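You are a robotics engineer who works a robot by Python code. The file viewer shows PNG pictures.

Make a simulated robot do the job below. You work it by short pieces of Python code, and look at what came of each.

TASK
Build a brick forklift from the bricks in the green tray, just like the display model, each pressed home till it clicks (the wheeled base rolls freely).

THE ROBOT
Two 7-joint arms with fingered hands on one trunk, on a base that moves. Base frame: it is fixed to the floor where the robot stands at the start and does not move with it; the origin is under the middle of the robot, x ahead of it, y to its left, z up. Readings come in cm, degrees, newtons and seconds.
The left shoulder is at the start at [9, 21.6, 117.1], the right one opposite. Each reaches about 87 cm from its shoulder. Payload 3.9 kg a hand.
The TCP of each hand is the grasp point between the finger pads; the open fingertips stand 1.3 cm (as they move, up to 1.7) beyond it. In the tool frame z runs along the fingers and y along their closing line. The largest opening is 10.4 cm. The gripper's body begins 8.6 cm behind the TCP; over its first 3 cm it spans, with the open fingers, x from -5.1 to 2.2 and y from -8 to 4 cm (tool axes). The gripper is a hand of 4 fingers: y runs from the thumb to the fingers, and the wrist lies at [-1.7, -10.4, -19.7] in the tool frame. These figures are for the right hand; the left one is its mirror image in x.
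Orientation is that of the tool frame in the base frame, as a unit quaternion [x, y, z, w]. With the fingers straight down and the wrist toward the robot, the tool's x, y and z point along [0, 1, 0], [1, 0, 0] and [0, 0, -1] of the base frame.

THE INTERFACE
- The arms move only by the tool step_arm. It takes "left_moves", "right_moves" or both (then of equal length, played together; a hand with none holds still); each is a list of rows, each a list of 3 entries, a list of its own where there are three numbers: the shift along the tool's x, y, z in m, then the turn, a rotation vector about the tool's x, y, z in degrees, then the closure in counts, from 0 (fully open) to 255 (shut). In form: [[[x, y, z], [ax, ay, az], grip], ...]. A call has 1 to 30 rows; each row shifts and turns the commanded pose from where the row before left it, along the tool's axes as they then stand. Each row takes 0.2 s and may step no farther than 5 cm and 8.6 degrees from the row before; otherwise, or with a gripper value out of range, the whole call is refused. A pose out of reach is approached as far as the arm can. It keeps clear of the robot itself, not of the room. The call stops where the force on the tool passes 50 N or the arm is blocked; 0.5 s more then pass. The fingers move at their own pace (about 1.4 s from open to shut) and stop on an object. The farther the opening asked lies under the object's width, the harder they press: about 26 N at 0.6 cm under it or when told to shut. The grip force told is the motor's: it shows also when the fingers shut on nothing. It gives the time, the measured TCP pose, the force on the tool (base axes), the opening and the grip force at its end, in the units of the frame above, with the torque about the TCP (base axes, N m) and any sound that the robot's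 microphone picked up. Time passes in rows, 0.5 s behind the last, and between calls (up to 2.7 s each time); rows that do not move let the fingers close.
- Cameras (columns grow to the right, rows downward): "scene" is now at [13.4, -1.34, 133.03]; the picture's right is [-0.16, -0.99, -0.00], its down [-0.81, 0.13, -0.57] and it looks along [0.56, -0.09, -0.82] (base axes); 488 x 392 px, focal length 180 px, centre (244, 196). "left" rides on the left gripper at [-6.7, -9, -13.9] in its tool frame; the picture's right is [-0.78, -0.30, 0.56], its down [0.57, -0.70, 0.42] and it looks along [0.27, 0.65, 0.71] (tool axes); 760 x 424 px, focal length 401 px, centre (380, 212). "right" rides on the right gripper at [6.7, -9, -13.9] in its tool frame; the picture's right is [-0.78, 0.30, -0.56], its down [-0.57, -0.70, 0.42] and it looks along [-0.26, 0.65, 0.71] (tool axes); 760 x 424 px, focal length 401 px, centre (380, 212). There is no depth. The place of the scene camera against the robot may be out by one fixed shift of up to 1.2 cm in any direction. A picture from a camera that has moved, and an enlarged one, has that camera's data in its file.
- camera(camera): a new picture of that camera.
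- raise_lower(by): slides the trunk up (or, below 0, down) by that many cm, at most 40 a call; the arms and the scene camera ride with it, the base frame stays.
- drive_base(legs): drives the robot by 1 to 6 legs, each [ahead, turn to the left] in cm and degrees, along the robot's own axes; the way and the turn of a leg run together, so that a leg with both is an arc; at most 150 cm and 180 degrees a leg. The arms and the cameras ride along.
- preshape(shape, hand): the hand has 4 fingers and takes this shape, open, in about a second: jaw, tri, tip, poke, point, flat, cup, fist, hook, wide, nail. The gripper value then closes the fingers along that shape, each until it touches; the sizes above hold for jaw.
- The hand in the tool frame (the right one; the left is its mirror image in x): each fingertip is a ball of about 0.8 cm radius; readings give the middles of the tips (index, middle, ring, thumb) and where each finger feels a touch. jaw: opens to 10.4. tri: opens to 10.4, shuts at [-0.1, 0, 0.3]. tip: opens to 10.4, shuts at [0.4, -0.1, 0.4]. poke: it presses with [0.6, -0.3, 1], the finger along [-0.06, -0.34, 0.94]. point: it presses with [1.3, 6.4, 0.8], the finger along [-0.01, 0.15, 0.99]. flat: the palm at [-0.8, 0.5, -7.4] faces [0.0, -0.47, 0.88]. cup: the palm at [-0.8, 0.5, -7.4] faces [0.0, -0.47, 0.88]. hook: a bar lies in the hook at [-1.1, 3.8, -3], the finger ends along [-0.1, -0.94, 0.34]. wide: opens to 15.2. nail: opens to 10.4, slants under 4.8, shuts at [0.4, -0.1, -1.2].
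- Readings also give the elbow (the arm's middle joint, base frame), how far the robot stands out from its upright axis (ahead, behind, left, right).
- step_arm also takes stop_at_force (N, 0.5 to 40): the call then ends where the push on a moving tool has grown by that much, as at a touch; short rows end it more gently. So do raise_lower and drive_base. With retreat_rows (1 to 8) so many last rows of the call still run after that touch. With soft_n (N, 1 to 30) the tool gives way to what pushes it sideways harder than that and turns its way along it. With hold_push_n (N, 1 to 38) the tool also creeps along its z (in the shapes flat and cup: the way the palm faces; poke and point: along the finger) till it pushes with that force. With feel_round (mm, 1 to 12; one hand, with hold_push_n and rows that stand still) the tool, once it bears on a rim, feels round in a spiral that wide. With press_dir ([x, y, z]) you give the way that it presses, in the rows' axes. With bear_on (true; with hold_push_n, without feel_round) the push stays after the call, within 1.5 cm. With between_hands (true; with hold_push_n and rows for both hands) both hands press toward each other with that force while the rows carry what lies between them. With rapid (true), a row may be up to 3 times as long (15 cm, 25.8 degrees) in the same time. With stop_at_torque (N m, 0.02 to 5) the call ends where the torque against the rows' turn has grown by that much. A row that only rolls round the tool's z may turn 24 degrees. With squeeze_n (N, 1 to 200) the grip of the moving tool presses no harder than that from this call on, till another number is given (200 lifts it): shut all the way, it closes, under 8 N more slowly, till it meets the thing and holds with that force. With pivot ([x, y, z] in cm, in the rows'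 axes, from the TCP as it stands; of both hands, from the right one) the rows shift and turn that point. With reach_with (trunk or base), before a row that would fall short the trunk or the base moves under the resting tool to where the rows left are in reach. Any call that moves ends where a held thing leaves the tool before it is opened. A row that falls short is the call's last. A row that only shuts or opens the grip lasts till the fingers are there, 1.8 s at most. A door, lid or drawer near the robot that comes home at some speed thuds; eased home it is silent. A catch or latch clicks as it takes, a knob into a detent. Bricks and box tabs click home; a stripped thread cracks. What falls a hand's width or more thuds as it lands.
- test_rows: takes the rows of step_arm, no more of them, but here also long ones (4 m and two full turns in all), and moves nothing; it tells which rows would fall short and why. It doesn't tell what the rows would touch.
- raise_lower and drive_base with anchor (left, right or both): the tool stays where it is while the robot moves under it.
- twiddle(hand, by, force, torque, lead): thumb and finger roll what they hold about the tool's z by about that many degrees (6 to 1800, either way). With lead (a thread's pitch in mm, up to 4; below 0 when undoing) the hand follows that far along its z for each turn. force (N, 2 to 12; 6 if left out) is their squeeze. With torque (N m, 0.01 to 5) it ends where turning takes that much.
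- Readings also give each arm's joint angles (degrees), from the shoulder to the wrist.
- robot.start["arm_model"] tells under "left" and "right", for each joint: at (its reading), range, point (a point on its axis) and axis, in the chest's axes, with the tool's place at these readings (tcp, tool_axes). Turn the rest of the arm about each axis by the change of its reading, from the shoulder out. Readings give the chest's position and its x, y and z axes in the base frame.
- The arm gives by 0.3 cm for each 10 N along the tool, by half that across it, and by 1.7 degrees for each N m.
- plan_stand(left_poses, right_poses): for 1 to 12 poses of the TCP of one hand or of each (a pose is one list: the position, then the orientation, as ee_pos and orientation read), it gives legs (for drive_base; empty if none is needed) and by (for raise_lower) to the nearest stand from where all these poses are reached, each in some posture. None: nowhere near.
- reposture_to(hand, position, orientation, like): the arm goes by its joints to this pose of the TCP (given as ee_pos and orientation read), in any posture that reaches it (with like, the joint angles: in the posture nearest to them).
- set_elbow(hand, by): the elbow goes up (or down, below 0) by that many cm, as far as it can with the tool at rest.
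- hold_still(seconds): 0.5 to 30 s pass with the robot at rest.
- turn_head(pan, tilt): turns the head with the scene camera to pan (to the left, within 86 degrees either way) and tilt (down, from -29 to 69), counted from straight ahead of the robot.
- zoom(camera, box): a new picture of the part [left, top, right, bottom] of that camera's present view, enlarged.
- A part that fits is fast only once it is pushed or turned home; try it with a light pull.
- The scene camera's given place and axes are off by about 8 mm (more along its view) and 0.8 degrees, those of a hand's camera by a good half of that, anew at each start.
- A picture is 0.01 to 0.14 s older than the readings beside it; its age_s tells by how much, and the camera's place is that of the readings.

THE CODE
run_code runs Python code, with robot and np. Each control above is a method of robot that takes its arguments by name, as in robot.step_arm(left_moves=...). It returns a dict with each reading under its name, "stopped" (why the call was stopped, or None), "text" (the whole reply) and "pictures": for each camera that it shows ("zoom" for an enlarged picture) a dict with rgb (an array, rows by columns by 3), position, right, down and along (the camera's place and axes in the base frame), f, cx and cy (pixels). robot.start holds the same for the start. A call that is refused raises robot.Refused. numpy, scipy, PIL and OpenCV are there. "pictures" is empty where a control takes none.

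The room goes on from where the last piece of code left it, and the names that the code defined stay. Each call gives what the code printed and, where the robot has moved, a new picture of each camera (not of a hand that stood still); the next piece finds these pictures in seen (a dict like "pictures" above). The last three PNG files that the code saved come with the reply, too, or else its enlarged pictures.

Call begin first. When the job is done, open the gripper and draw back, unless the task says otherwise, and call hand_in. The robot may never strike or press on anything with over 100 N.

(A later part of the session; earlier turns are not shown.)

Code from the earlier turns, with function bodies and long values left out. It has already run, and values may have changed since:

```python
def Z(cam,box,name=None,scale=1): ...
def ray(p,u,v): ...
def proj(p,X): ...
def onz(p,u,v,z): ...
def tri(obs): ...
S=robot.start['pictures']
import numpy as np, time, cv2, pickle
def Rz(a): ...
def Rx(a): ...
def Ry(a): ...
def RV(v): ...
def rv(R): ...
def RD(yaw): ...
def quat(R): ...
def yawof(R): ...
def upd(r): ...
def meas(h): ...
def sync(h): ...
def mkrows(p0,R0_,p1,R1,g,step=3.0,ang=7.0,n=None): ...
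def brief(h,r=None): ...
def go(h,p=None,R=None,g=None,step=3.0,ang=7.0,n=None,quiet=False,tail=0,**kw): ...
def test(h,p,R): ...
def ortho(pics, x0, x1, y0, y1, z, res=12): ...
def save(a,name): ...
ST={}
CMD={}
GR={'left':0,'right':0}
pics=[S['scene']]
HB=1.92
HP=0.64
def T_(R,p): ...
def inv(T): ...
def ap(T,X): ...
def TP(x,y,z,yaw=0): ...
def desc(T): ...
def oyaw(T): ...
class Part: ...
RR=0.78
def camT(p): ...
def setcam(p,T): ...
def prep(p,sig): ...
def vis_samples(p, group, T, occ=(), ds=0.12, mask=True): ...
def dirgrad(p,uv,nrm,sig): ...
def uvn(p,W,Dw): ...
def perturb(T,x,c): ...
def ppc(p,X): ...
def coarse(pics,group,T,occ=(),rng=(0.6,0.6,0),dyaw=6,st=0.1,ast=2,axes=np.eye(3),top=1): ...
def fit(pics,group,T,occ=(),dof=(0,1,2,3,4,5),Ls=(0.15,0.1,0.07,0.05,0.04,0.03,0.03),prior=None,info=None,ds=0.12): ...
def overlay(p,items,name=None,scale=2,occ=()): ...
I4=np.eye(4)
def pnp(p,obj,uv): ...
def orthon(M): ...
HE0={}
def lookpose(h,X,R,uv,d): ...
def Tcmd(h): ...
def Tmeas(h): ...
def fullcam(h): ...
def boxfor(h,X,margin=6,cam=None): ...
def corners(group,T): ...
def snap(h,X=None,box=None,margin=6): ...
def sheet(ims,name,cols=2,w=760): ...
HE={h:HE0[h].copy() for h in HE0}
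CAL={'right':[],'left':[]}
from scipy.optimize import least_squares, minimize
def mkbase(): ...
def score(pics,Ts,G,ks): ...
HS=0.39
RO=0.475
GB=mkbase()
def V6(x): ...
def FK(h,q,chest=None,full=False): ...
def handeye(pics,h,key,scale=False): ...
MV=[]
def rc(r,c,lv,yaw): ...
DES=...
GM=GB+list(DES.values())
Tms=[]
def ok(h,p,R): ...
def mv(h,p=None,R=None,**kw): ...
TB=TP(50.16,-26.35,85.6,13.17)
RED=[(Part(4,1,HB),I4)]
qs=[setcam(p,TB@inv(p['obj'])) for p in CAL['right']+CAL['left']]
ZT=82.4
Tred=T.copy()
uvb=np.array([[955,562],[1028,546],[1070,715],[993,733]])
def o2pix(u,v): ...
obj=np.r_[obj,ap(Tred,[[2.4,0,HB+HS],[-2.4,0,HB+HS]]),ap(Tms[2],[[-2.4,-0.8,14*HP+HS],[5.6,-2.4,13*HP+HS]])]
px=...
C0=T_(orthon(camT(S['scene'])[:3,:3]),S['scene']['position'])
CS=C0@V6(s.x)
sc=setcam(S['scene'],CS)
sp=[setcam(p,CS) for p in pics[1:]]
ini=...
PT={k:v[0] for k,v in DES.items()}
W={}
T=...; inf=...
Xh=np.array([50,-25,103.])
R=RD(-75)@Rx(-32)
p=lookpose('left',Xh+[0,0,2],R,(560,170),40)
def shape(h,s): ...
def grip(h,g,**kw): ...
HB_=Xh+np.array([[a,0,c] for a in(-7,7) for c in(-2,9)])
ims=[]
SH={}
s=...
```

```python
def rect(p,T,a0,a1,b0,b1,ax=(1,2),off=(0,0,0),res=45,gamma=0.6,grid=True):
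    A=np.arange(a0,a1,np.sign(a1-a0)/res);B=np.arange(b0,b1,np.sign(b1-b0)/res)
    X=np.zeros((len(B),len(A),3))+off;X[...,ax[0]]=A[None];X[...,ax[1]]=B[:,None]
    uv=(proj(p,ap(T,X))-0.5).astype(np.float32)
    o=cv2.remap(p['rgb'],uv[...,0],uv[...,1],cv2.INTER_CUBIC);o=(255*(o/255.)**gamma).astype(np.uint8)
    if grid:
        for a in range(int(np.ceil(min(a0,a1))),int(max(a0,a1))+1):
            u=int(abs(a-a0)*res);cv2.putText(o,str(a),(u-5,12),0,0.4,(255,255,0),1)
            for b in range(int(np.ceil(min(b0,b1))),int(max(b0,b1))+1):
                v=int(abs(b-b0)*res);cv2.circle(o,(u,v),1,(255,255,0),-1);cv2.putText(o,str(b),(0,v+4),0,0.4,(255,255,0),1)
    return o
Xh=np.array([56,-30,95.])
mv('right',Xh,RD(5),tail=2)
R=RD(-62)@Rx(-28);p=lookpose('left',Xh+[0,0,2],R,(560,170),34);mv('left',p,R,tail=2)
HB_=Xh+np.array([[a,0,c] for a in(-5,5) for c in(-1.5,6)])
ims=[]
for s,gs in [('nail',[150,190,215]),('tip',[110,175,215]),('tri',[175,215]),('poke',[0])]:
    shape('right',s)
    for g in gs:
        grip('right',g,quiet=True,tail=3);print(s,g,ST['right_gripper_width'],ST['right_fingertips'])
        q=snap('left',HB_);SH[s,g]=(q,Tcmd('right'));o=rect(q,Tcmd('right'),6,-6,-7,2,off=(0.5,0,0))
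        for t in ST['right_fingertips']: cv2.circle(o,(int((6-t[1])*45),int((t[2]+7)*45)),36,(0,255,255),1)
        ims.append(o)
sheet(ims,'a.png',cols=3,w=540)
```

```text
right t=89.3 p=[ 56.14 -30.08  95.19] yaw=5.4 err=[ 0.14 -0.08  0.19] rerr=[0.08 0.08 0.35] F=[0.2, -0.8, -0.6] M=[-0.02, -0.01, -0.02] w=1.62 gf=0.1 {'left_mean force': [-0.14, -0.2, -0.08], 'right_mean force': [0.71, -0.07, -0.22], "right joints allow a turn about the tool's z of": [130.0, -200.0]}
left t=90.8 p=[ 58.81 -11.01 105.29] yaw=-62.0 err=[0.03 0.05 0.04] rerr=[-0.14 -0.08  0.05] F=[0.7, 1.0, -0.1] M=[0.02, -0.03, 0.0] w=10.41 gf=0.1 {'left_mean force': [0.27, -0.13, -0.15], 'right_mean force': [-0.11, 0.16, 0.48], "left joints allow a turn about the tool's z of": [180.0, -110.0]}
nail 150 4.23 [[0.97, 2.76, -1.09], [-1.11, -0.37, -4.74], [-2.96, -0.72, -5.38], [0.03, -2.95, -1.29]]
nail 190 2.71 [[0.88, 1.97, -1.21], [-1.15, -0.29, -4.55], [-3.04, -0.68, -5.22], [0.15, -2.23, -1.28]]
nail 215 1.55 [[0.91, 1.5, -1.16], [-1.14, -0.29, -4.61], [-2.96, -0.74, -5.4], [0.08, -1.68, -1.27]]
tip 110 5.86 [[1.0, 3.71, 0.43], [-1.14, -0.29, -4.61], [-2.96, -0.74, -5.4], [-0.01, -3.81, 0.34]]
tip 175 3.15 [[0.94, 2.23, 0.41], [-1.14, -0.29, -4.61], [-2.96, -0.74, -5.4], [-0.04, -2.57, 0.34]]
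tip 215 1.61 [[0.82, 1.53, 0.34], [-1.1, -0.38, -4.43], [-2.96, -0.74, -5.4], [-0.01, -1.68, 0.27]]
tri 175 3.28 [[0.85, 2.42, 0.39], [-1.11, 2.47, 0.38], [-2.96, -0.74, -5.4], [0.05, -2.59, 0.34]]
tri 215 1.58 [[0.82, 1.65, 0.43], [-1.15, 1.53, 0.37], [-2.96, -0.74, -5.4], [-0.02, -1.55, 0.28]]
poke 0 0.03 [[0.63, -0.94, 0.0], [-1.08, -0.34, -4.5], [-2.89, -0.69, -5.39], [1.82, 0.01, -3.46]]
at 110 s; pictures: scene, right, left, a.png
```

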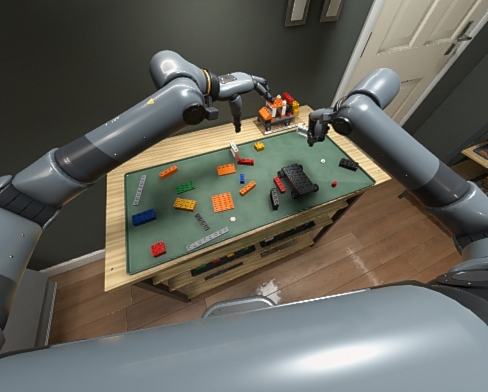

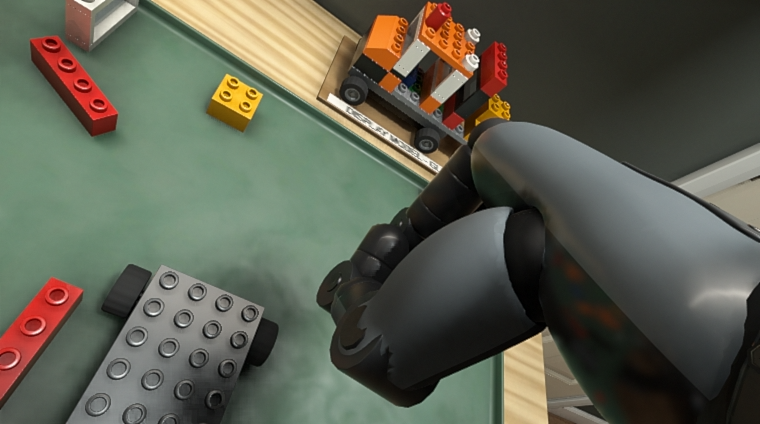

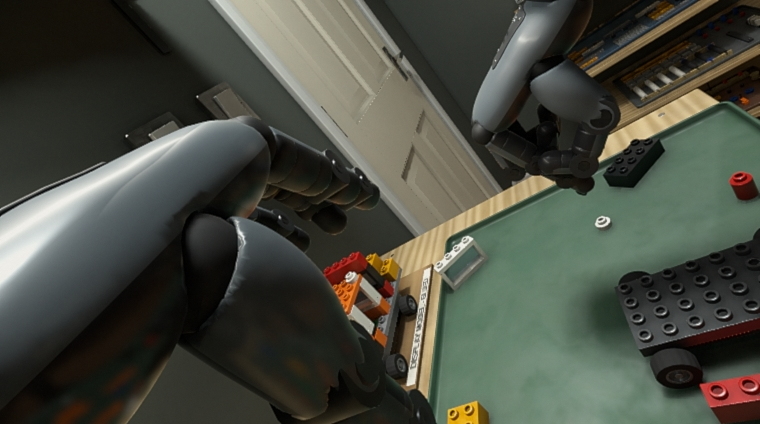

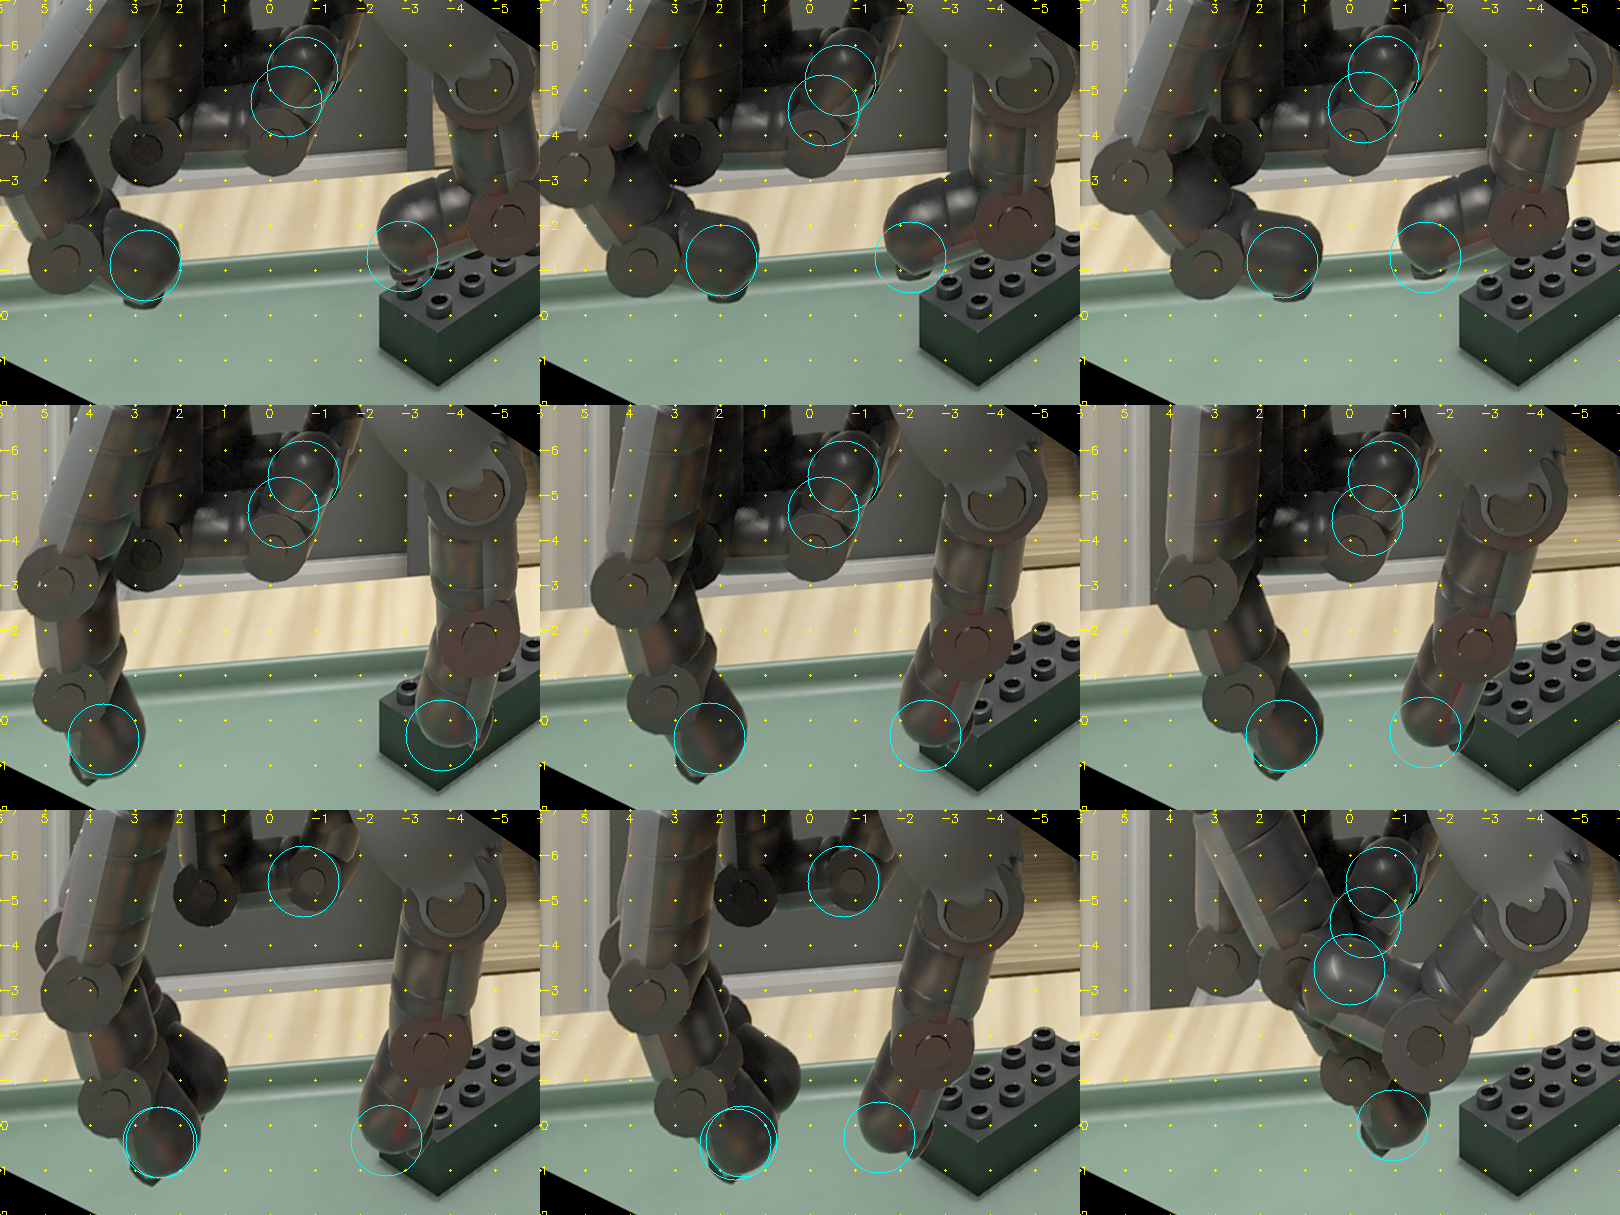

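```python
shape('right','tip')
q=snap('left',corners(GB,TB@TP(0,0,-1)),margin=25)
T=coarse([q],GB,TB,rng=(0.5,0.5,0),dyaw=2,ast=1);T=fit([q],GB,T,Ls=(0.2,0.15,0.1,0.1,0.07,0.05,0.04,0.03,0.03));print(desc(T))
a=rect(q,T,-8,8,2,-4,ax=(0,2),off=(0,4.9,0),res=80)
inf={};Tms[0]=fit([MV[0]],GM,coarse([MV[0]],GM,Tms[2],rng=(0.6,0.6,0.4),dyaw=0,st=0.12),info=inf,Ls=(0.15,0.1,0.1,0.07,0.05,0.04,0.03));print(desc(Tms[0]),inf)
b=rect(MV[0],Tms[0],-8,8,2,-4,ax=(0,2),off=(0,-4.9,0),res=80)
p=CAL['left'][8];c=rect(p,camT(p)@p['obj'],-8,8,6,-6,ax=(0,1),off=(0,0,-1.5),res=80)
save(np.vstack([a,b]),'a.png');save(c,'b.png')
```

```text
p=(49.91,-26.34,85.67) yaw=13.07 zax=(0.13,-0.24)deg
p=(86.90,-27.16,85.34) yaw=-76.29 zax=(-0.41,0.37)deg {'n': 4685, 'inl': 0.35, 'rms': 0.0134, 'sd': [0.011, 0.006, 0.007, 0.034, 0.065, 0.048]}
at 111 s; pictures: scene, right, a.png, b.png
```

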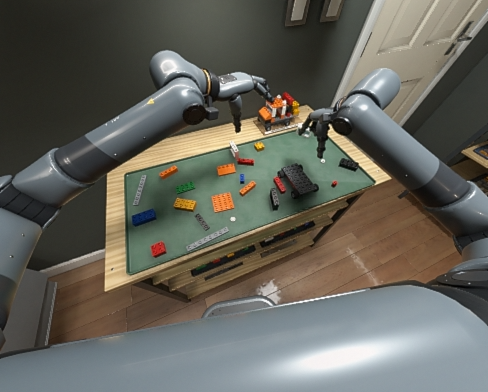

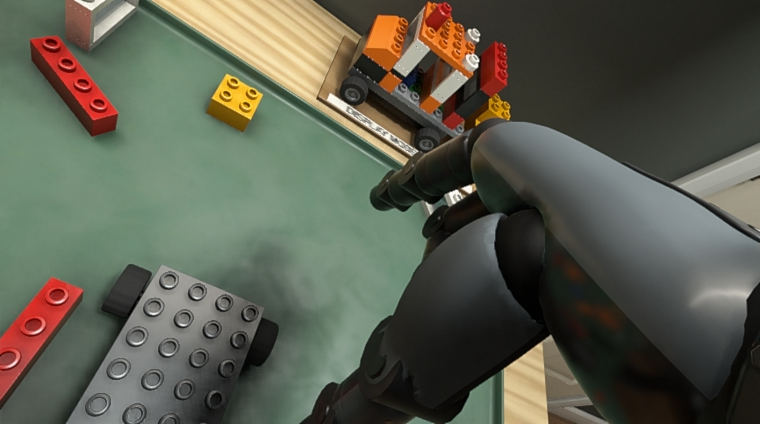

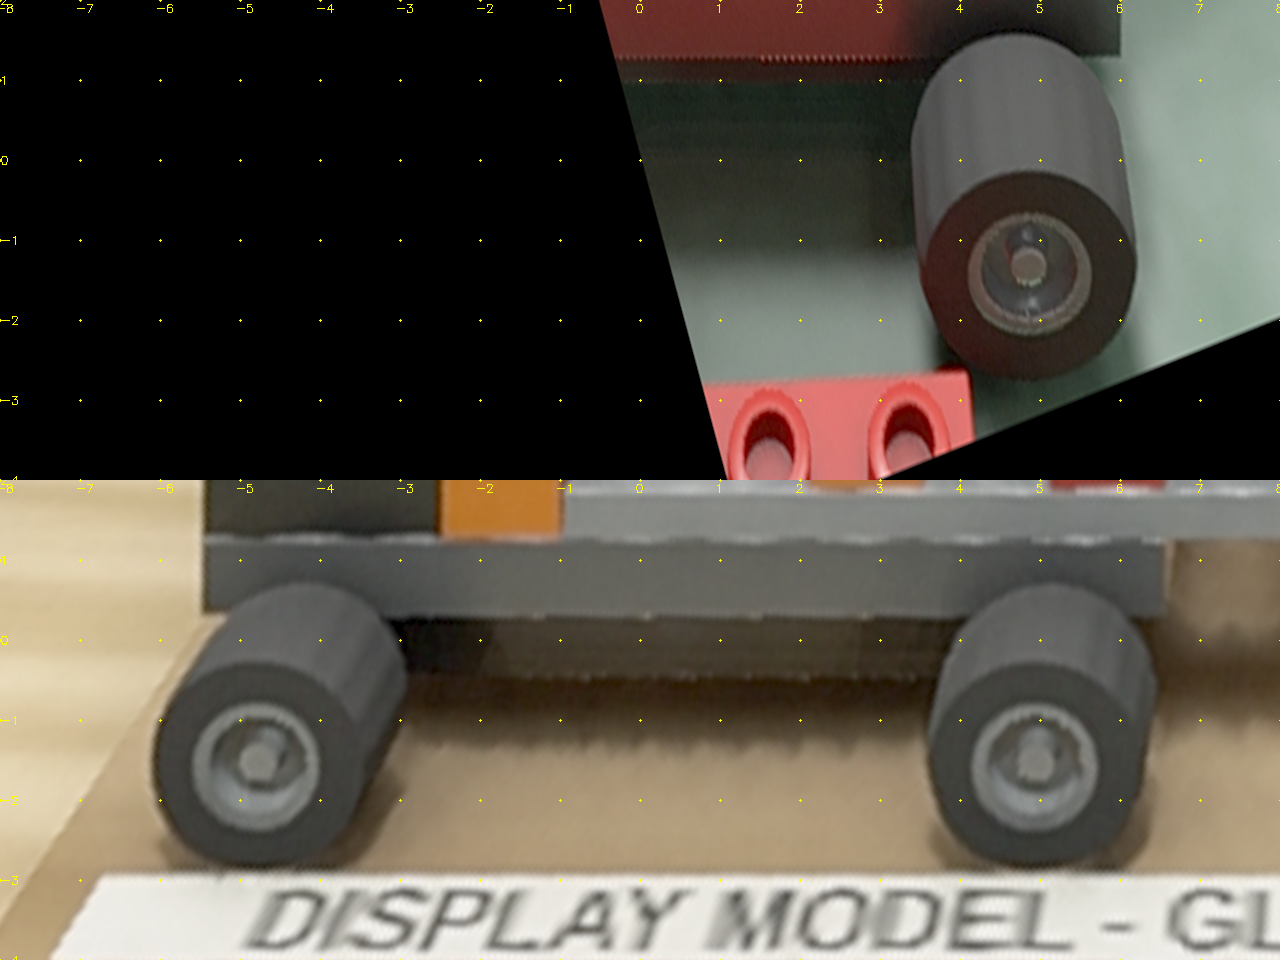

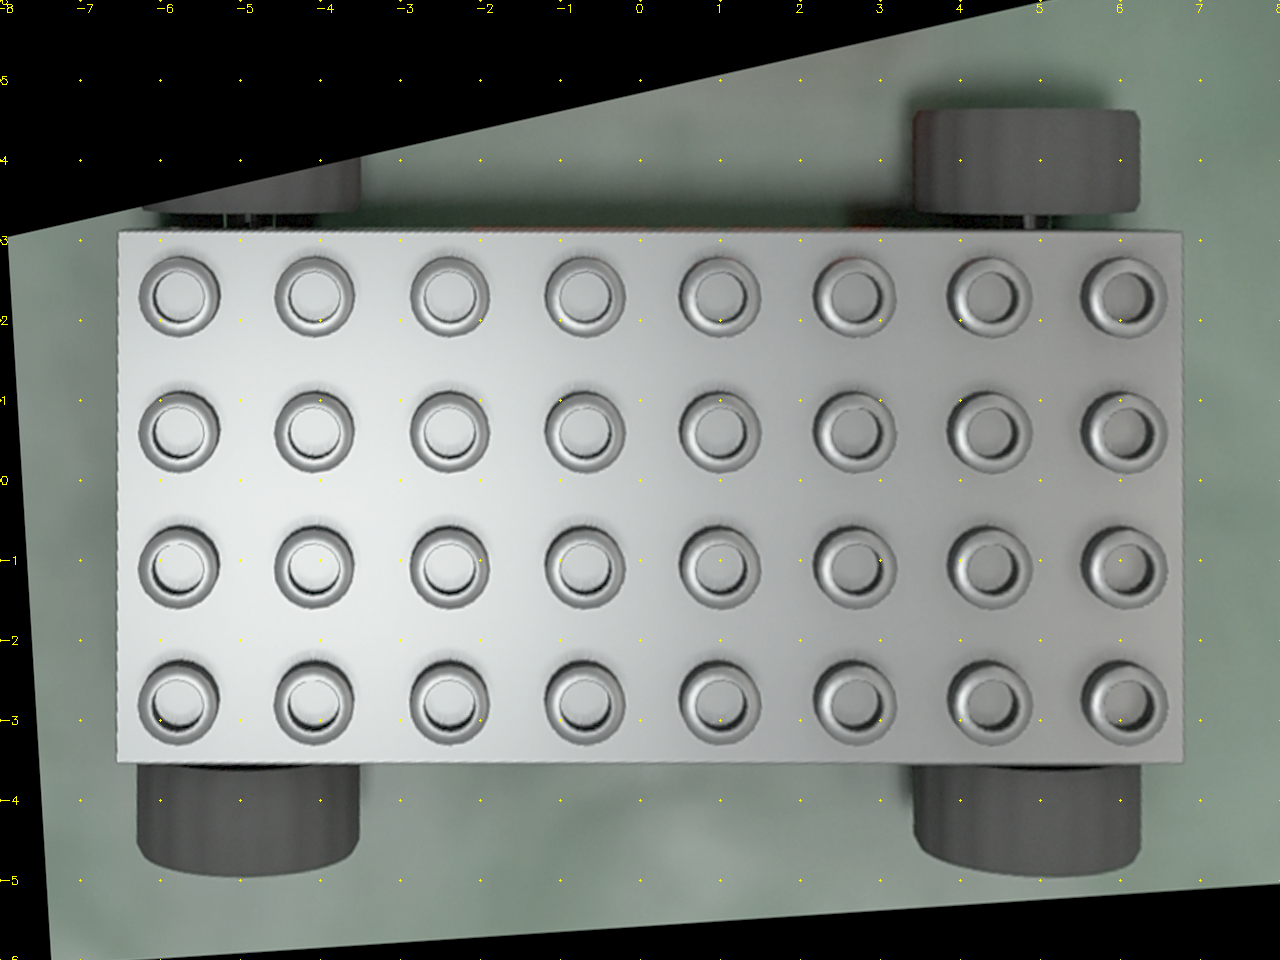

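```python
lib4=r'''
def G(w): return int(round(np.clip(255*(1-w/10.4),0,255)))
def chain(pts,rs,n=4):
    o=[]
    for i in range(len(pts)-1):
        for t in np.linspace(0,1,n,endpoint=False): o.append(np.r_[np.array(pts[i])*(1-t)+np.array(pts[i+1])*t,rs[i]*(1-t)+rs[i+1]*t])
    o.append(np.r_[pts[-1],rs[-1]]);return o
def hand_spheres(h,shape,w=None,tips=None):
    s=1 if h=='right' else -1
    if tips is None:
        y=w/2+0.8
        if shape=='nail': tips=[[0.88,y-0.1,-1.2],[-1.1,-0.3,-4.6],[-3,-0.7,-5.4],[0.08,-y-0.1,-1.3]]
        elif shape=='poke': tips=[[0.63,-0.94,0],[-1.1,-0.3,-4.5],[-2.9,-0.7,-5.4],[1.82,0,-3.46]]
        else: tips=[[0.75+0.045*w,y,0.38],[-1.12,y,0.38] if shape!='tip' else [-1.1,-0.3,-4.6],[-3,-0.7,-5.4] if shape!='jaw' else [-3-0.05*w,y,0],[0,-y,0.3]]
    else: tips=np.array(tips)*[s,1,1]
    tips=np.array(tips,float);o=[]
    for i,t in enumerate(tips[:3]):
        mcp=[(1.0,-1.1,-3.2)[i],3.0,-7.8]
        if t[2]<-3.5: o+=chain([t,[t[0],t[1]+0.4,t[2]+1.1],[t[0],t[1]+3.1,t[2]+1.2],mcp],[0.8,0.85,0.9,1.0])
        elif shape=='nail': o+=chain([t,t+[0,1.75,-0.5],t+[0,3.2,-2.5],mcp],[0.8,0.85,0.9,1.0])
        elif shape=='poke': o+=chain([t,t+[0,0.8,-1.6],t+[0,2.1,-3.7],mcp],[0.8,0.85,0.9,1.0])
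        else:
            e=np.clip(t[1],1,6);o+=chain([t,t+[0,1.05-0.08*e,-1.4],t+[0,2.3-0.33*e,-3.8],mcp],[0.8,0.85,0.9,1.0])
    t=tips[3];e=-t[1]
    if shape=='nail': o+=chain([t,t+[0,-2.1,-0.8],[0.2,-4.2,-5.2],[0.3,-2.8,-8.5]],[0.85,0.95,1.3,2.0])
    elif shape=='poke': o+=chain([t,[1.5,-1.7,-2.2],[0.8,-4,-5],[0.3,-2.8,-8.5]],[0.85,0.95,1.3,2.0])
    else: o+=chain([t,t+[0,-1.3+0.15*e,-2.3],[0.1,-3.2-0.33*e,-5.2],[0.3,-2.8,-8.5]],[0.82,0.95,1.3,2.0])
    o=np.array(o);o[:,0]*=s;return o
def body_spheres(h):
    s=1 if h=='right' else -1
    o=np.array(chain([[-1.4,1.5,-9.5],[-1.6,-4,-14],[-1.7,-10.4,-19.7]],[3.4,3.6,5.0])+chain([[-1.6,-5,-15],[6.7,-9,-14.5]],[1.5,2.8]));o[:,0]*=s;return o
class Sph:
    def __init__(s,S,m=0.12): s.S=S;s.m=m
    def blocks(s,P,c):
        d=c-P;L=np.linalg.norm(d,axis=1,keepdims=True);d=d/L;v=s.S[None,:,:3]-P[:,None]
        t=np.clip((v*d[:,None]).sum(-1),0,L)
        return (np.linalg.norm(v-t[...,None]*d[:,None],axis=-1)<s.S[:,3]+s.m).any(1)
def handocc(h,T=None): return (Sph(hand_spheres(h,ST[h+'_shape'],tips=ST[h+'_fingertips'])),Tcmd(h) if T is None else T)
def dist_part(pt,X):
    def box(X,a,b,z0,z1):
        q=np.abs(X-[0,0,(z0+z1)/2])-[a,b,(z1-z0)/2];return np.linalg.norm(np.maximum(q,0),axis=1)+np.minimum(q.max(1),0)
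    def cyl(X,x,y,r,z0,z1):
        q=np.stack([np.hypot(X[:,0]-x,X[:,1]-y)-r,np.abs(X[:,2]-(z0+z1)/2)-(z1-z0)/2],1);return np.linalg.norm(np.maximum(q,0),axis=1)+np.minimum(q.max(1),0)
    d=cyl(X,0,0,RR,0,pt.h) if pt.kind=='round' else box(X,pt.a,pt.b,0,pt.h)
    for x,y in pt.studs: d=np.minimum(d,cyl(X,x,y,RO,pt.h,pt.h+HS))
    return d
def world(skip=()):
    o={k:(PT[k],T) for k,T in W.items() if k not in skip and k not in BUILT}
    o['base']=(GB[0][0],TB@GB[0][1])
    for k in BUILT:
        if k not in skip: o[k]=(PT[k],TB@DES[k][1])
    return o
def clearance(h,T,shape,w,skip=(),lim=1.5):
    S=hand_spheres(h,shape,w);X=ap(T,S[:,:3]);out={}
    for k,(pt,Tp) in world(skip).items():
        d=(dist_part(pt,ap(inv(Tp),X))-S[:,3]).min()
        if d<lim: out[k]=round(float(d),2)
    out['tray']=round(float((X[:,2]-S[:,3]).min()-ZT),2)
    return out
def near(X,skip=(),r=12): return [v for k,v in world(skip).items() if np.linalg.norm(v[1][:3,3]-X)<r]
def GRP(): return GB+[DES[k] for k in BUILT]
def pinch(h,shape,w):
    s=1 if h=='right' else -1
    return np.array({'tip':[s*(0.38+0.022*w),-0.05,0.35],'tri':[-0.07*s,-0.03,0.35],'jaw':[-0.5*s,0,0.35],'nail':[0.47*s,-0.1,-1.25]}[shape])
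def grasp_T(h,Tp,off,yaw_rel,shape,w):
    R=RD(oyaw(Tp)+yaw_rel);return T_(R,ap(Tp,off)-R@pinch(h,shape,w))
def mvT(h,T,dz=0,**kw): return mv(h,T[:3,3]+[0,0,dz],T[:3,:3],**kw)
def up(h,dz,**kw): return go(h,CMD[h][0]+[0,0,dz],**kw)
def locate(h,k,T0=None,rng=0.6,dyaw=6,name=None,margin=8):
    g=[(PT[k],I4)];T=W[k] if T0 is None else T0
    q=snap(h,corners(g,T),margin=margin);oc=[handocc(h)]+near(T[:3,3],skip=(k,))
    rd=PT[k].kind=='round'
    if rng: T=coarse([q],g,T,oc,rng=(rng,rng,0),dyaw=0 if rd else dyaw)
    inf={};T=fit([q],g,T,oc,dof=(0,1,2) if rd else (0,1,2,5),Ls=(0.15,0.1,0.1,0.07,0.05,0.04,0.03,0.03),info=inf,prior=(0.5,10))
    print('locate',k,desc(T),inf)
    if name: overlay(q,[(g,T)],name,scale=1.5,occ=oc)
    return T,q
'''
open('lib4.py','w').write(lib4);exec(lib4)
BUILT=[]
mv('right',[50,-48,104],RD(40))
k='orangeA';Tg=grasp_T('left',W[k],[0,0,1.45],0,'tip',6.34)
print(clearance('left',Tg,'tip',7.8))
shape('left','tip')
mv('left',Tg[:3,3]+[0,0,12],Tg[:3,:3],g=G(7.8))
mvT('left',Tg,4,tail=3)
T,q=locate('left',k,name='a.png')
```

```text
right t=115.4 p=[ 49.96 -48.14 104.24] yaw=40.2 err=[-0.04 -0.14  0.24] rerr=[ 0.26 -0.25  0.2 ] F=[-0.2, -0.2, 0.2] M=[0.03, 0.0, -0.03] w=9.64 gf=0.0 {"right joints allow a turn about the tool's z of": [140.0, -60.0]}
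{'orangeA': 0.66, 'roof': 1.24, 'tray': 0.62}
left t=118.2 p=[49.96 -7.96 96.21] yaw=-54.3 err=[-0.11  0.33  0.01] rerr=[-0.04 -0.25  0.05] F=[-0.5, -0.4, -0.4] M=[0.02, 0.0, 0.02] w=7.86 gf=0.1 {"left joints allow a turn about the tool's z of": [190.0, -140.0]}
left t=119.7 p=[50.04 -8.26 88.17] yaw=-54.4 err=[-0.03  0.03 -0.03] rerr=[-0.07 -0.14 -0.06] F=[1.0, -0.3, 0.2] M=[-0.01, -0.02, 0.03] w=7.86 gf=0.1 {'left_mean force': [0.15, -0.18, -0.14], 'right_mean force': [-0.05, -0.25, -0.17], "left joints allow a turn about the tool's z of": [190.0, -140.0]}
locate orangeA p=(49.53,-8.49,82.36) yaw=-54.55 zax=(0.00,0.00)deg {'n': 404, 'inl': 0.92, 'rms': 0.0069, 'sd': [0.015, 0.005, 0.03, 0.092]}
at 120 s; pictures: scene, right, left, a.png
```

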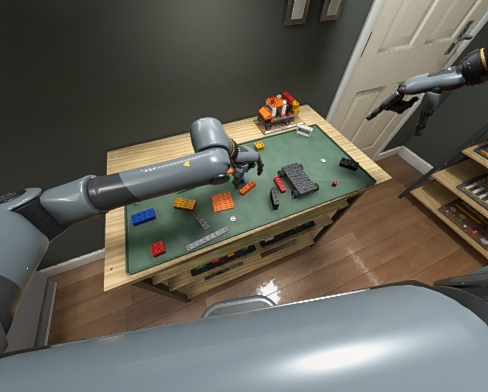

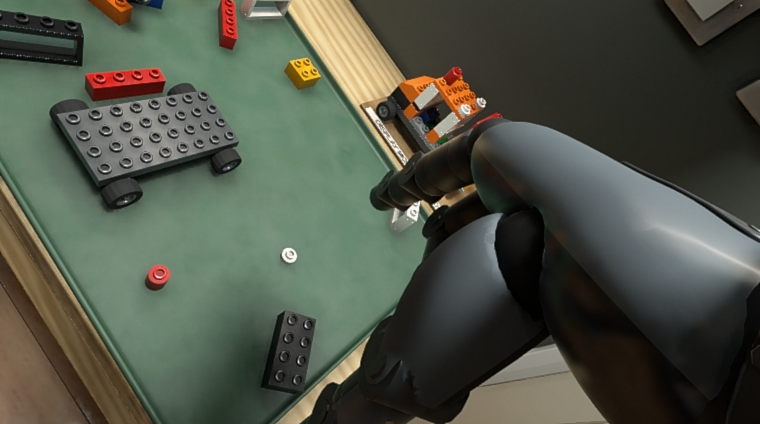

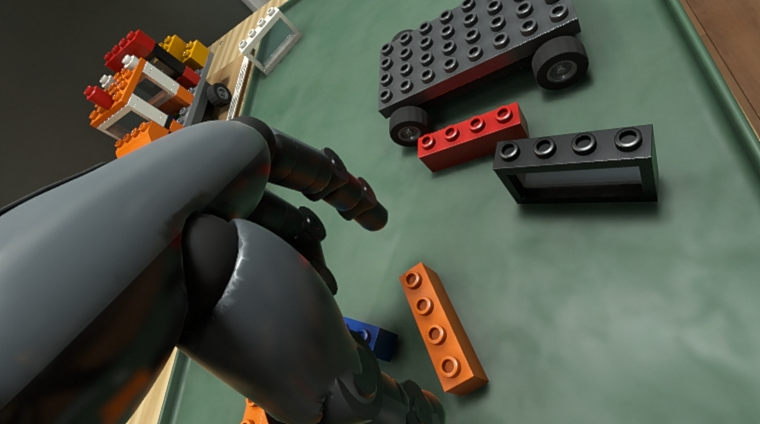

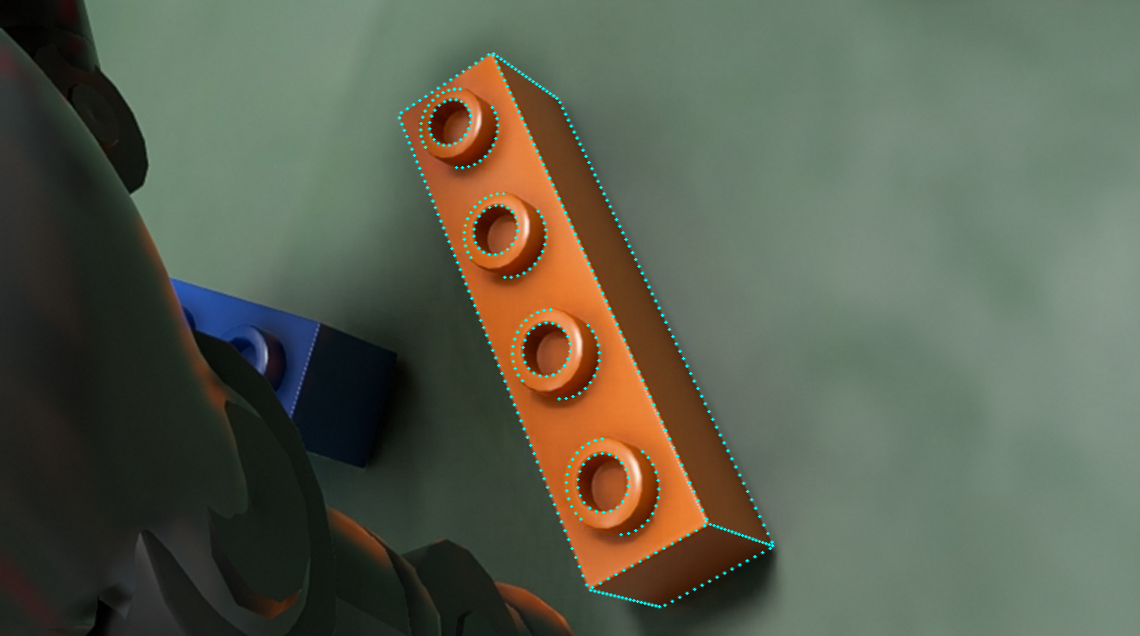

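```python
def skew(h,shape,w):
    if shape in('tri','jaw'): return 0
    return (1 if h=='left' else -1)*np.degrees(np.arctan2(0.75+0.045*w if shape=='tip' else 0.8,w+1.6))
W[k]=T
Tg=grasp_T('left',W[k],[0,0,1.25],skew('left','tip',6.34),'tip',6.34);print(clearance('left',Tg,'tip',7.8))
mvT('left',Tg,2.5,quiet=True)
r=mvT('left',Tg,0,step=0.6,tail=2,stop_at_force=5)
r=grip('left',255,squeeze_n=10,tail=3);print(r['text'])
```

```text
{'orangeA': 0.69, 'roof': 1.32, 'tray': 0.38}
left t=124.9 p=[50.06 -8.23 84.09] yaw=-47.2 err=[ 0.12 -0.05  0.13] rerr=[ 0.    0.   -0.06] F=[-0.1, -0.2, 0.0] M=[-0.03, 0.02, 0.0] w=7.86 gf=0.0 {'left_mean force': [0.1, -0.35, -0.31], 'right_mean force': [0.09, -0.23, 0.04], "left joints allow a turn about the tool's z of": [200.0, -80.0]}
left t=127.1 p=[50.02 -8.16 84.22] yaw=-47.2 err=[0.08 0.02 0.26] rerr=[-0.11 -0.04 -0.06] F=[-0.2, -0.3, 2.4] M=[-0.1, -0.01, -0.05] w=5.21 gf=10.1 {'left_mean force': [-0.06, -0.4, 1.42], 'right_mean force': [0.15, -0.31, 0.06], "left joints allow a turn about the tool's z of": [200.0, -80.0]}
clock: 127.1
left_ee_pos: [50.02, -8.16, 84.22]
left_orientation: [0.931, 0.365, 0.0, 0.001]
left_wrist_force: [-0.2, -0.3, 2.4]
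left_mean force: [-0.06, -0.4, 1.42]
left_moment: [-0.1, -0.01, -0.05]
left_gripper_width: 5.21
left_grasp_force: 10.1
left_shape: tip
left_fingertips: [[-1.03, 3.08, 0.4], [1.06, -0.34, -4.94], [2.92, -0.67, -5.84], [0.22, -3.64, 0.29]]
left_joint angles: [52.4, 36.2, -68.9, 113.5, 37.6, -62.3, 41.3]
left_elbow: [32.1, 33.26, 101.7]
right_ee_pos: [50.07, -48.04, 104.29]
right_orientation: [0.423, 0.906, 0.002, 0.001]
right_wrist_force: [0.3, 0.2, 0.4]
right_mean force: [0.15, -0.31, 0.06]
right_moment: [-0.02, 0.01, -0.01]
right_gripper_width: 9.64
right_grasp_force: 0.0
right_shape: tip
right_fingertips: [[1.27, 5.81, 0.34], [-1.08, -0.34, -4.5], [-2.89, -0.69, -5.39], [0.01, -6.05, 0.1]]
right_joint angles: [9.2, 71.2, 23.9, 99.3, 94.7, -92.4, -28.7]
right_elbow: [12.52, -49.78, 107.3]
left joints allow a turn about the tool's z of: [200.0, -80.0]
trunk travel left (down, up): [-60.0, 34.0]
robot x, y, heading: [-0.2, -0.17, -0.1]
stands out: [55.8, 23.5, 39.5, 60.8]
chest position: [0.06, -0.02, 114.67]
chest axes: [[1.0, -0.0001, 0.0001], [0.0001, 1.0, 0.0002], [-0.0001, -0.0002, 1.0]]
head pan, tilt: [-9.0, 55.1]
at 127 s; pictures: scene, left
```

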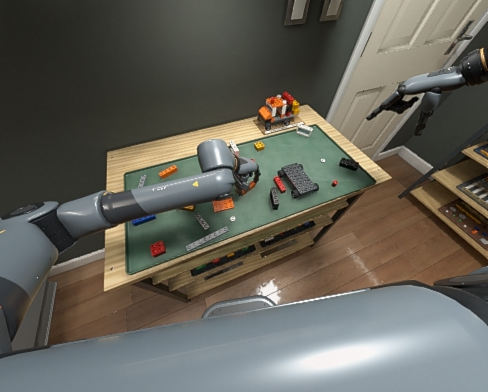

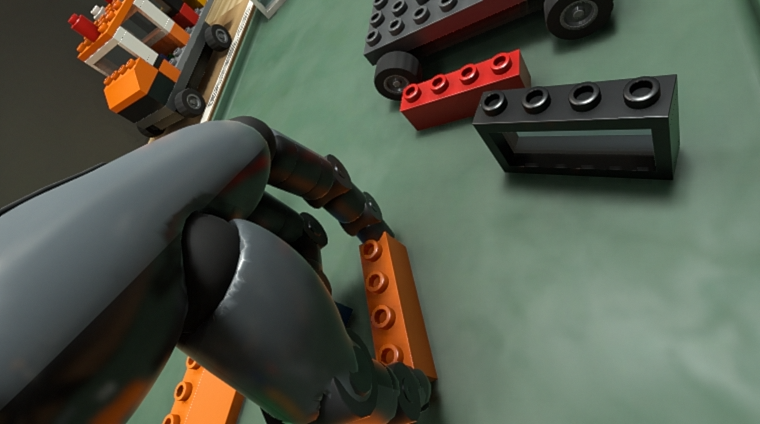

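```python
def inhand(h,k,T0,name=None,rng=0.4,full=False):
    g=[(PT[k],I4)];T=Tcmd(h)@T0
    q=snap(h,corners(g,T),margin=10);oc=[handocc(h)]
    rd=PT[k].kind=='round'
    if rng: T=coarse([q],g,T,oc,rng=(rng,rng,rng),dyaw=0 if rd else 4,st=0.1)
    inf={};T=fit([q],g,T,oc,Ls=(0.25,0.2,0.15,0.1,0.1,0.07,0.05,0.04,0.03,0.03),info=inf,prior=(0.5,10) if not rd else (0.5,0.5,0.5,10,10,0.01))
    H_=inv(Tcmd(h))@T
    print('inhand',k,desc(T),'tool:',H_[:3,3],inf)
    if name: overlay(q,[(g,T)],name,scale=1.5,occ=oc)
    return H_,q
H0=inv(Tcmd('left'))@W[k]
H1,q=inhand('left',k,H0,'a.png')
up('left',3,step=0.8,tail=2);print(ST['left_fingertips'])
H1,q=inhand('left',k,H1,'b.png');print(H0[:3,3])
```

```text
inhand orangeA p=(49.58,-8.29,82.21) yaw=-56.94 zax=(0.13,-0.96)deg tool: [-0.35 -0.16  1.75] {'n': 317, 'inl': 0.88, 'rms': 0.0082, 'sd': [0.031, 0.015, 0.04, 0.353, 0.292, 0.221]}
left t=131.8 p=[49.97 -8.16 87.13] yaw=-47.2 err=[0.03 0.02 0.17] rerr=[ 0.    0.   -0.06] F=[0.4, -0.5, 0.3] M=[0.01, -0.02, 0.01] w=5.12 gf=9.8 {'left_mean force': [0.13, 0.02, -0.03], 'left_touch': [[-0.94, 2.95, 0.39], None, None, [0.12, -3.27, 0.27]], 'right_mean force': [0.45, 0.44, -0.03], "left joints allow a turn about the tool's z of": [200.0, -130.0]}
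[[-1.03, 3.08, 0.4], [1.06, -0.23, -5.74], [3.0, -0.5, -6.41], [0.2, -3.67, 0.34]]
inhand orangeA p=(49.54,-8.29,85.24) yaw=-56.88 zax=(0.27,-1.15)deg tool: [-0.37 -0.19  1.72] {'n': 316, 'inl': 0.88, 'rms': 0.0091, 'sd': [0.035, 0.017, 0.046, 0.382, 0.296, 0.23]}
[-0.52 -0.05  1.6 ]
at 132 s; pictures: scene, left, a.png, b.png
```

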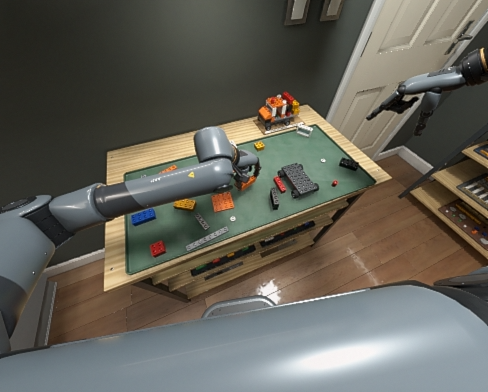

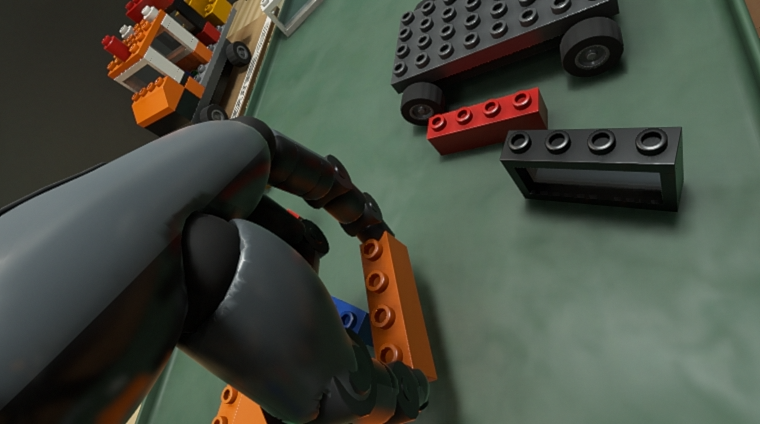

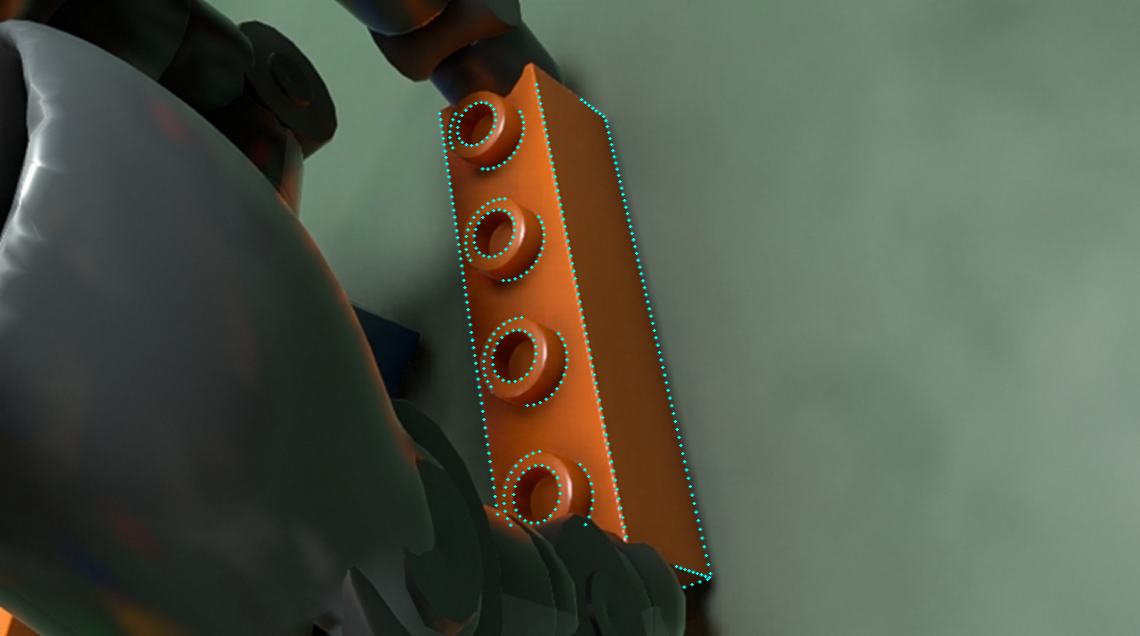

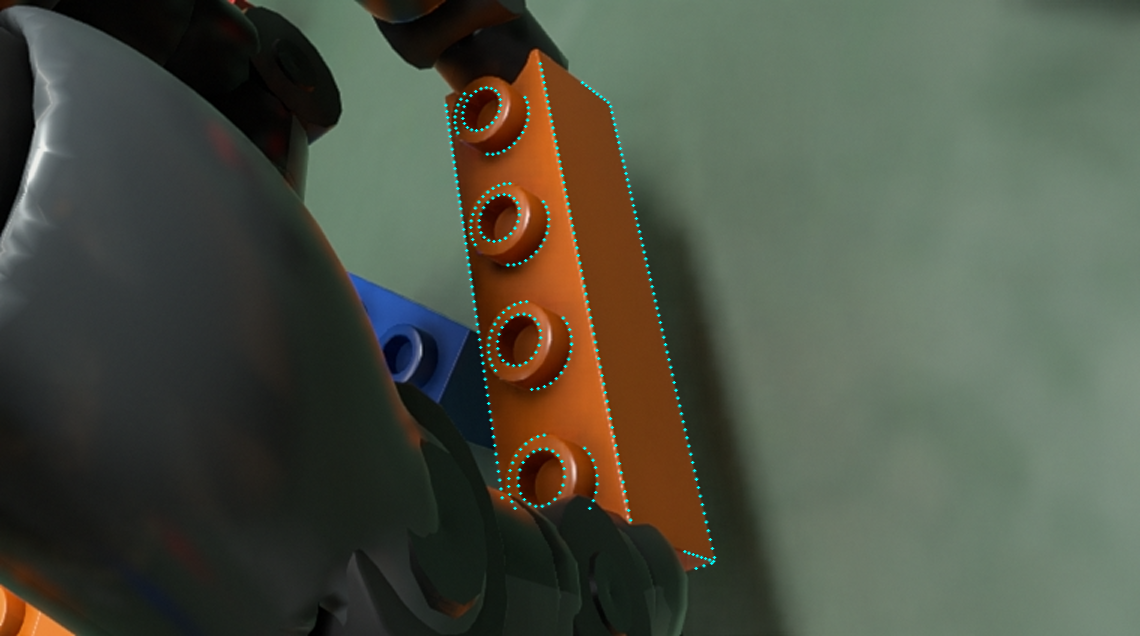

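```python
lib5=r'''
def other(h): return 'left' if h=='right' else 'right'
def allsph(h,T=None,shape=None,w=None):
    S=np.r_[hand_spheres(h,ST[h+'_shape'],tips=ST[h+'_fingertips']) if shape is None else hand_spheres(h,shape,w),body_spheres(h)]
    return np.c_[ap(Tcmd(h) if T is None else T,S[:,:3]),S[:,3]]
def handgap(Tl=None,Tr=None):
    A=allsph('left',Tl);B=allsph('right',Tr)
    return round(float((np.linalg.norm(A[:,None,:3]-B[None,:,:3],axis=-1)-A[:,None,3]-B[None,:,3]).min()),1)
def symm(k):
    pt=PT[k]
    if pt.kind=='slope': return [0]
    return [0,90,180,270] if pt.nx==pt.ny else [0,180]
def seat(k,Tnow,Tb=None):
    Tb=TB if Tb is None else Tb
    if PT[k].kind=='round':
        T=Tb@DES[k][1];return T@TP(0,0,0,oyaw(inv(T)@Tnow))
    return min([Tb@DES[k][1]@TP(0,0,0,a) for a in symm(k)],key=lambda T:np.linalg.norm(rv(T[:3,:3].T@Tnow[:3,:3])))
def hands_occ(): return [handocc('left'),handocc('right')]
def fitbase(c,extra=(),rng=0.0,T0=None,name=None,X=None):
    g=GRP();T=TB if T0 is None else T0
    q=snap(c,corners(g,T) if X is None else X,margin=8);oc=hands_occ()+list(extra)
    if rng: T=coarse([q],g,T,oc,rng=(rng,rng,0),dyaw=2,ast=1)
    inf={};T=fit([q],g,T,oc,Ls=(0.2,0.15,0.1,0.07,0.05,0.04,0.03,0.03),info=inf,ds=0.15)
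    if name: overlay(q,[(g,T)],name,scale=1.5,occ=oc)
    return T,q,inf
def observe(h,k,cams=None,rng=0.0,name='a.png',Tpart=None,quiet=False,prng=0.0):
    # pose of part k relative to the assembly, from one or both hand cameras
    global TB
    cams=cams or [h];g=[(PT[k],I4)];pics=[];ims=[];held=Tpart is None
    Tp=Tcmd(h)@HOLD[h] if held else Tpart
    Trel0=inv(TB)@Tp;Tbs={};txt=''
    for c in cams:
        Tb,q,inf=fitbase(c,[(PT[k],Tp)],rng if c==h else max(rng,0.3));Tbs[c]=Tb
        txt+=f" [{c} base inl={inf['inl']} n={inf['n']}]"
        if c==h:
            TB=Tb
            if held: Trel0=inv(TB)@Tp
        q2=snap(c,corners(g,Tb@Trel0),margin=12)
        q2=setcam(q2,inv(Tb)@camT(q2));q2['occ']=[(o,inv(Tb)@T) for o,T in hands_occ()];q2['base']=q;q2['Tb']=Tb;pics.append(q2)
    oc=pics[0]['occ']+GRP();rd=PT[k].kind=='round';T=Trel0
    if prng: T=coarse(pics,g,T,oc,rng=(prng,prng,prng),dyaw=0 if rd else 4)
    inf={};T=fit(pics,g,T,oc,Ls=(0.2,0.15,0.1,0.1,0.07,0.05,0.04,0.03,0.03),info=inf,prior=(0.5,10) if not rd else (0.5,0.5,0.5,10,10,0.01))
    S_=seat(k,T,I4);d=T[:3,3]-S_[:3,3];a=rv(T[:3,:3]@S_[:3,:3].T)
    if held: HOLD[h]=inv(Tcmd(h))@TB@T
    if not quiet: print(f"obs {k}: d={np.round(d,3).tolist()} rot={np.round(a,2).tolist()} inl={inf['inl']} sd={inf['sd']}"+txt,'TB',desc(TB))
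    if name:
        for q in pics: ims+= [overlay(q['base'],[(GRP(),q['Tb'])],scale=1,occ=hands_occ()+[(PT[k],q['Tb']@T)]),overlay(q,[(g,T)],scale=1,occ=oc)]
        sheet(ims,name)
    OBS.update(T=T,d=d,a=a,pics=pics,Tbs=Tbs,inf=inf)
    return d,a
def toseat(h,k,dz,dxy=(0,0),rot=True,**kw):
    Tp=Tcmd(h)@HOLD[h];Tb=TB if not rot else TP(*TB[:3,3],oyaw(TB)) if kw.pop('flat',False) else TB
    S_=seat(k,Tp,Tb);S_[:3,3]=(TB@DES[k][1])[:3,3]+TB[:3,:3]@[dxy[0],dxy[1],dz]
    if rot: T=S_@inv(HOLD[h])
    else: T=Tcmd(h).copy();T[:3,3]+=S_[:3,3]-Tp[:3,3]
    return mvT(h,T,**kw)
'''
open('lib5.py','w').write(lib5);exec(lib5)
HOLD={'left':H1};OBS={}
up('left',6,quiet=True)
Tp=Tcmd('left')@H1
Tt=seat(k,Tp)@inv(H1);print(desc(Tt),yawof(Tt[:3,:3]))
mvT('left',Tt,6,quiet=True)
mvT('left',Tt,2,tail=2)
Xs=(TB@DES[k][1])[:3,3]
for yaw,tx,d,uv in [(60,15,34,(200,170)),(45,20,34,(200,150)),(80,20,36,(200,150))]:
    R=RD(yaw)@Rx(-tx);p=lookpose('right',Xs,R,uv,d);print(p,ap(T_(R,p),HE['right'][:3,3]),handgap(Tr=T_(R,p)),clearance('right',T_(R,p),'tip',9.8),ok('right',p,R))
```

```text
p=(48.24,-26.90,87.32) yaw=22.93 zax=(-0.14,-1.18)deg -67.06096824428751
left t=138.2 p=[ 48.27 -26.84  89.39] yaw=-67.2 err=[0.03 0.06 0.07] rerr=[ 0.1  -0.01 -0.09] F=[-0.5, -0.4, -0.1] M=[-0.01, 0.03, -0.05] w=5.12 gf=9.9 {'left_mean force': [0.42, 0.06, -0.42], 'left_touch': [[-0.9, 2.88, 0.44], None, None, [0.08, -3.23, 0.26]], 'right_mean force': [0.31, 0.08, -0.16], "left joints allow a turn about the tool's z of": [60.0, -80.0]}
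[ 50.87 -43.59  96.54] [ 39.07 -50.82 108.12] 6.4 {'tray': 11.55} True
[ 45.96 -45.51  94.28] [ 32.01 -50.11 104.76] 8.2 {'tray': 8.83} True
[ 56.99 -44.86  95.4 ] [ 48.2  -56.64 105.88] 9.0 {'tray': 9.95} True
at 139 s; pictures: scene, left
```

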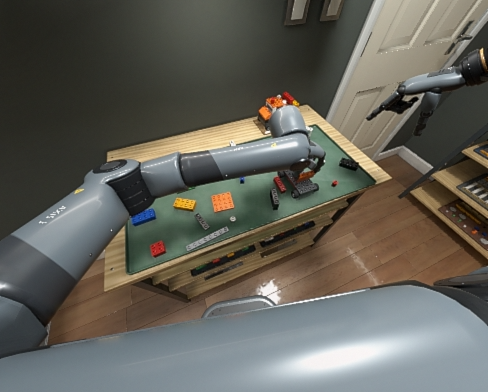

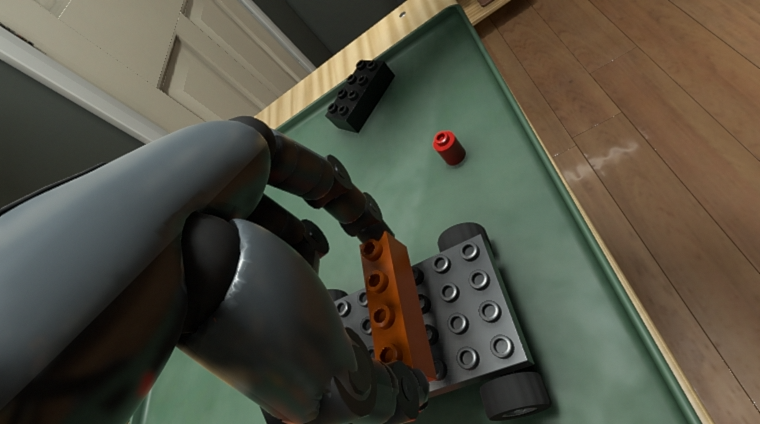

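```python
R=RD(55)@Rx(-22);p=lookpose('right',Xs,R,(200,150),34);print(p,handgap(Tr=T_(R,p)),clearance('right',T_(R,p),'tip',9.8))
mv('right',p,R,tail=3,quiet=True)
t=time.time();observe('left',k,['left'],rng=0.4,name=None);print(time.time()-t)
observe('left',k,['left','right']);print(time.time()-t)
```

```text
[ 49.05 -45.79  93.77] 8.3 {'tray': 8.13}
obs orangeA: d=[0.025, 0.127, 2.018] rot=[-0.21, -0.12, 0.01] inl=0.82 sd=[0.024, 0.034, 0.048, 0.438, 0.289, 0.24] [left base inl=0.79 n=637] TB p=(50.21,-26.51,85.53) yaw=13.10 zax=(-0.00,0.03)deg
6.040060758590698
obs orangeA: d=[0.022, 0.146, 2.038] rot=[-0.38, -0.27, -0.04] inl=0.78 sd=[0.007, 0.008, 0.006, 0.188, 0.228, 0.144] [left base inl=0.8 n=637] [right base inl=0.7 n=1069] TB p=(50.21,-26.53,85.52) yaw=13.10 zax=(0.03,-0.02)deg
20.104122638702393
at 146 s; pictures: scene, right, a.png
```

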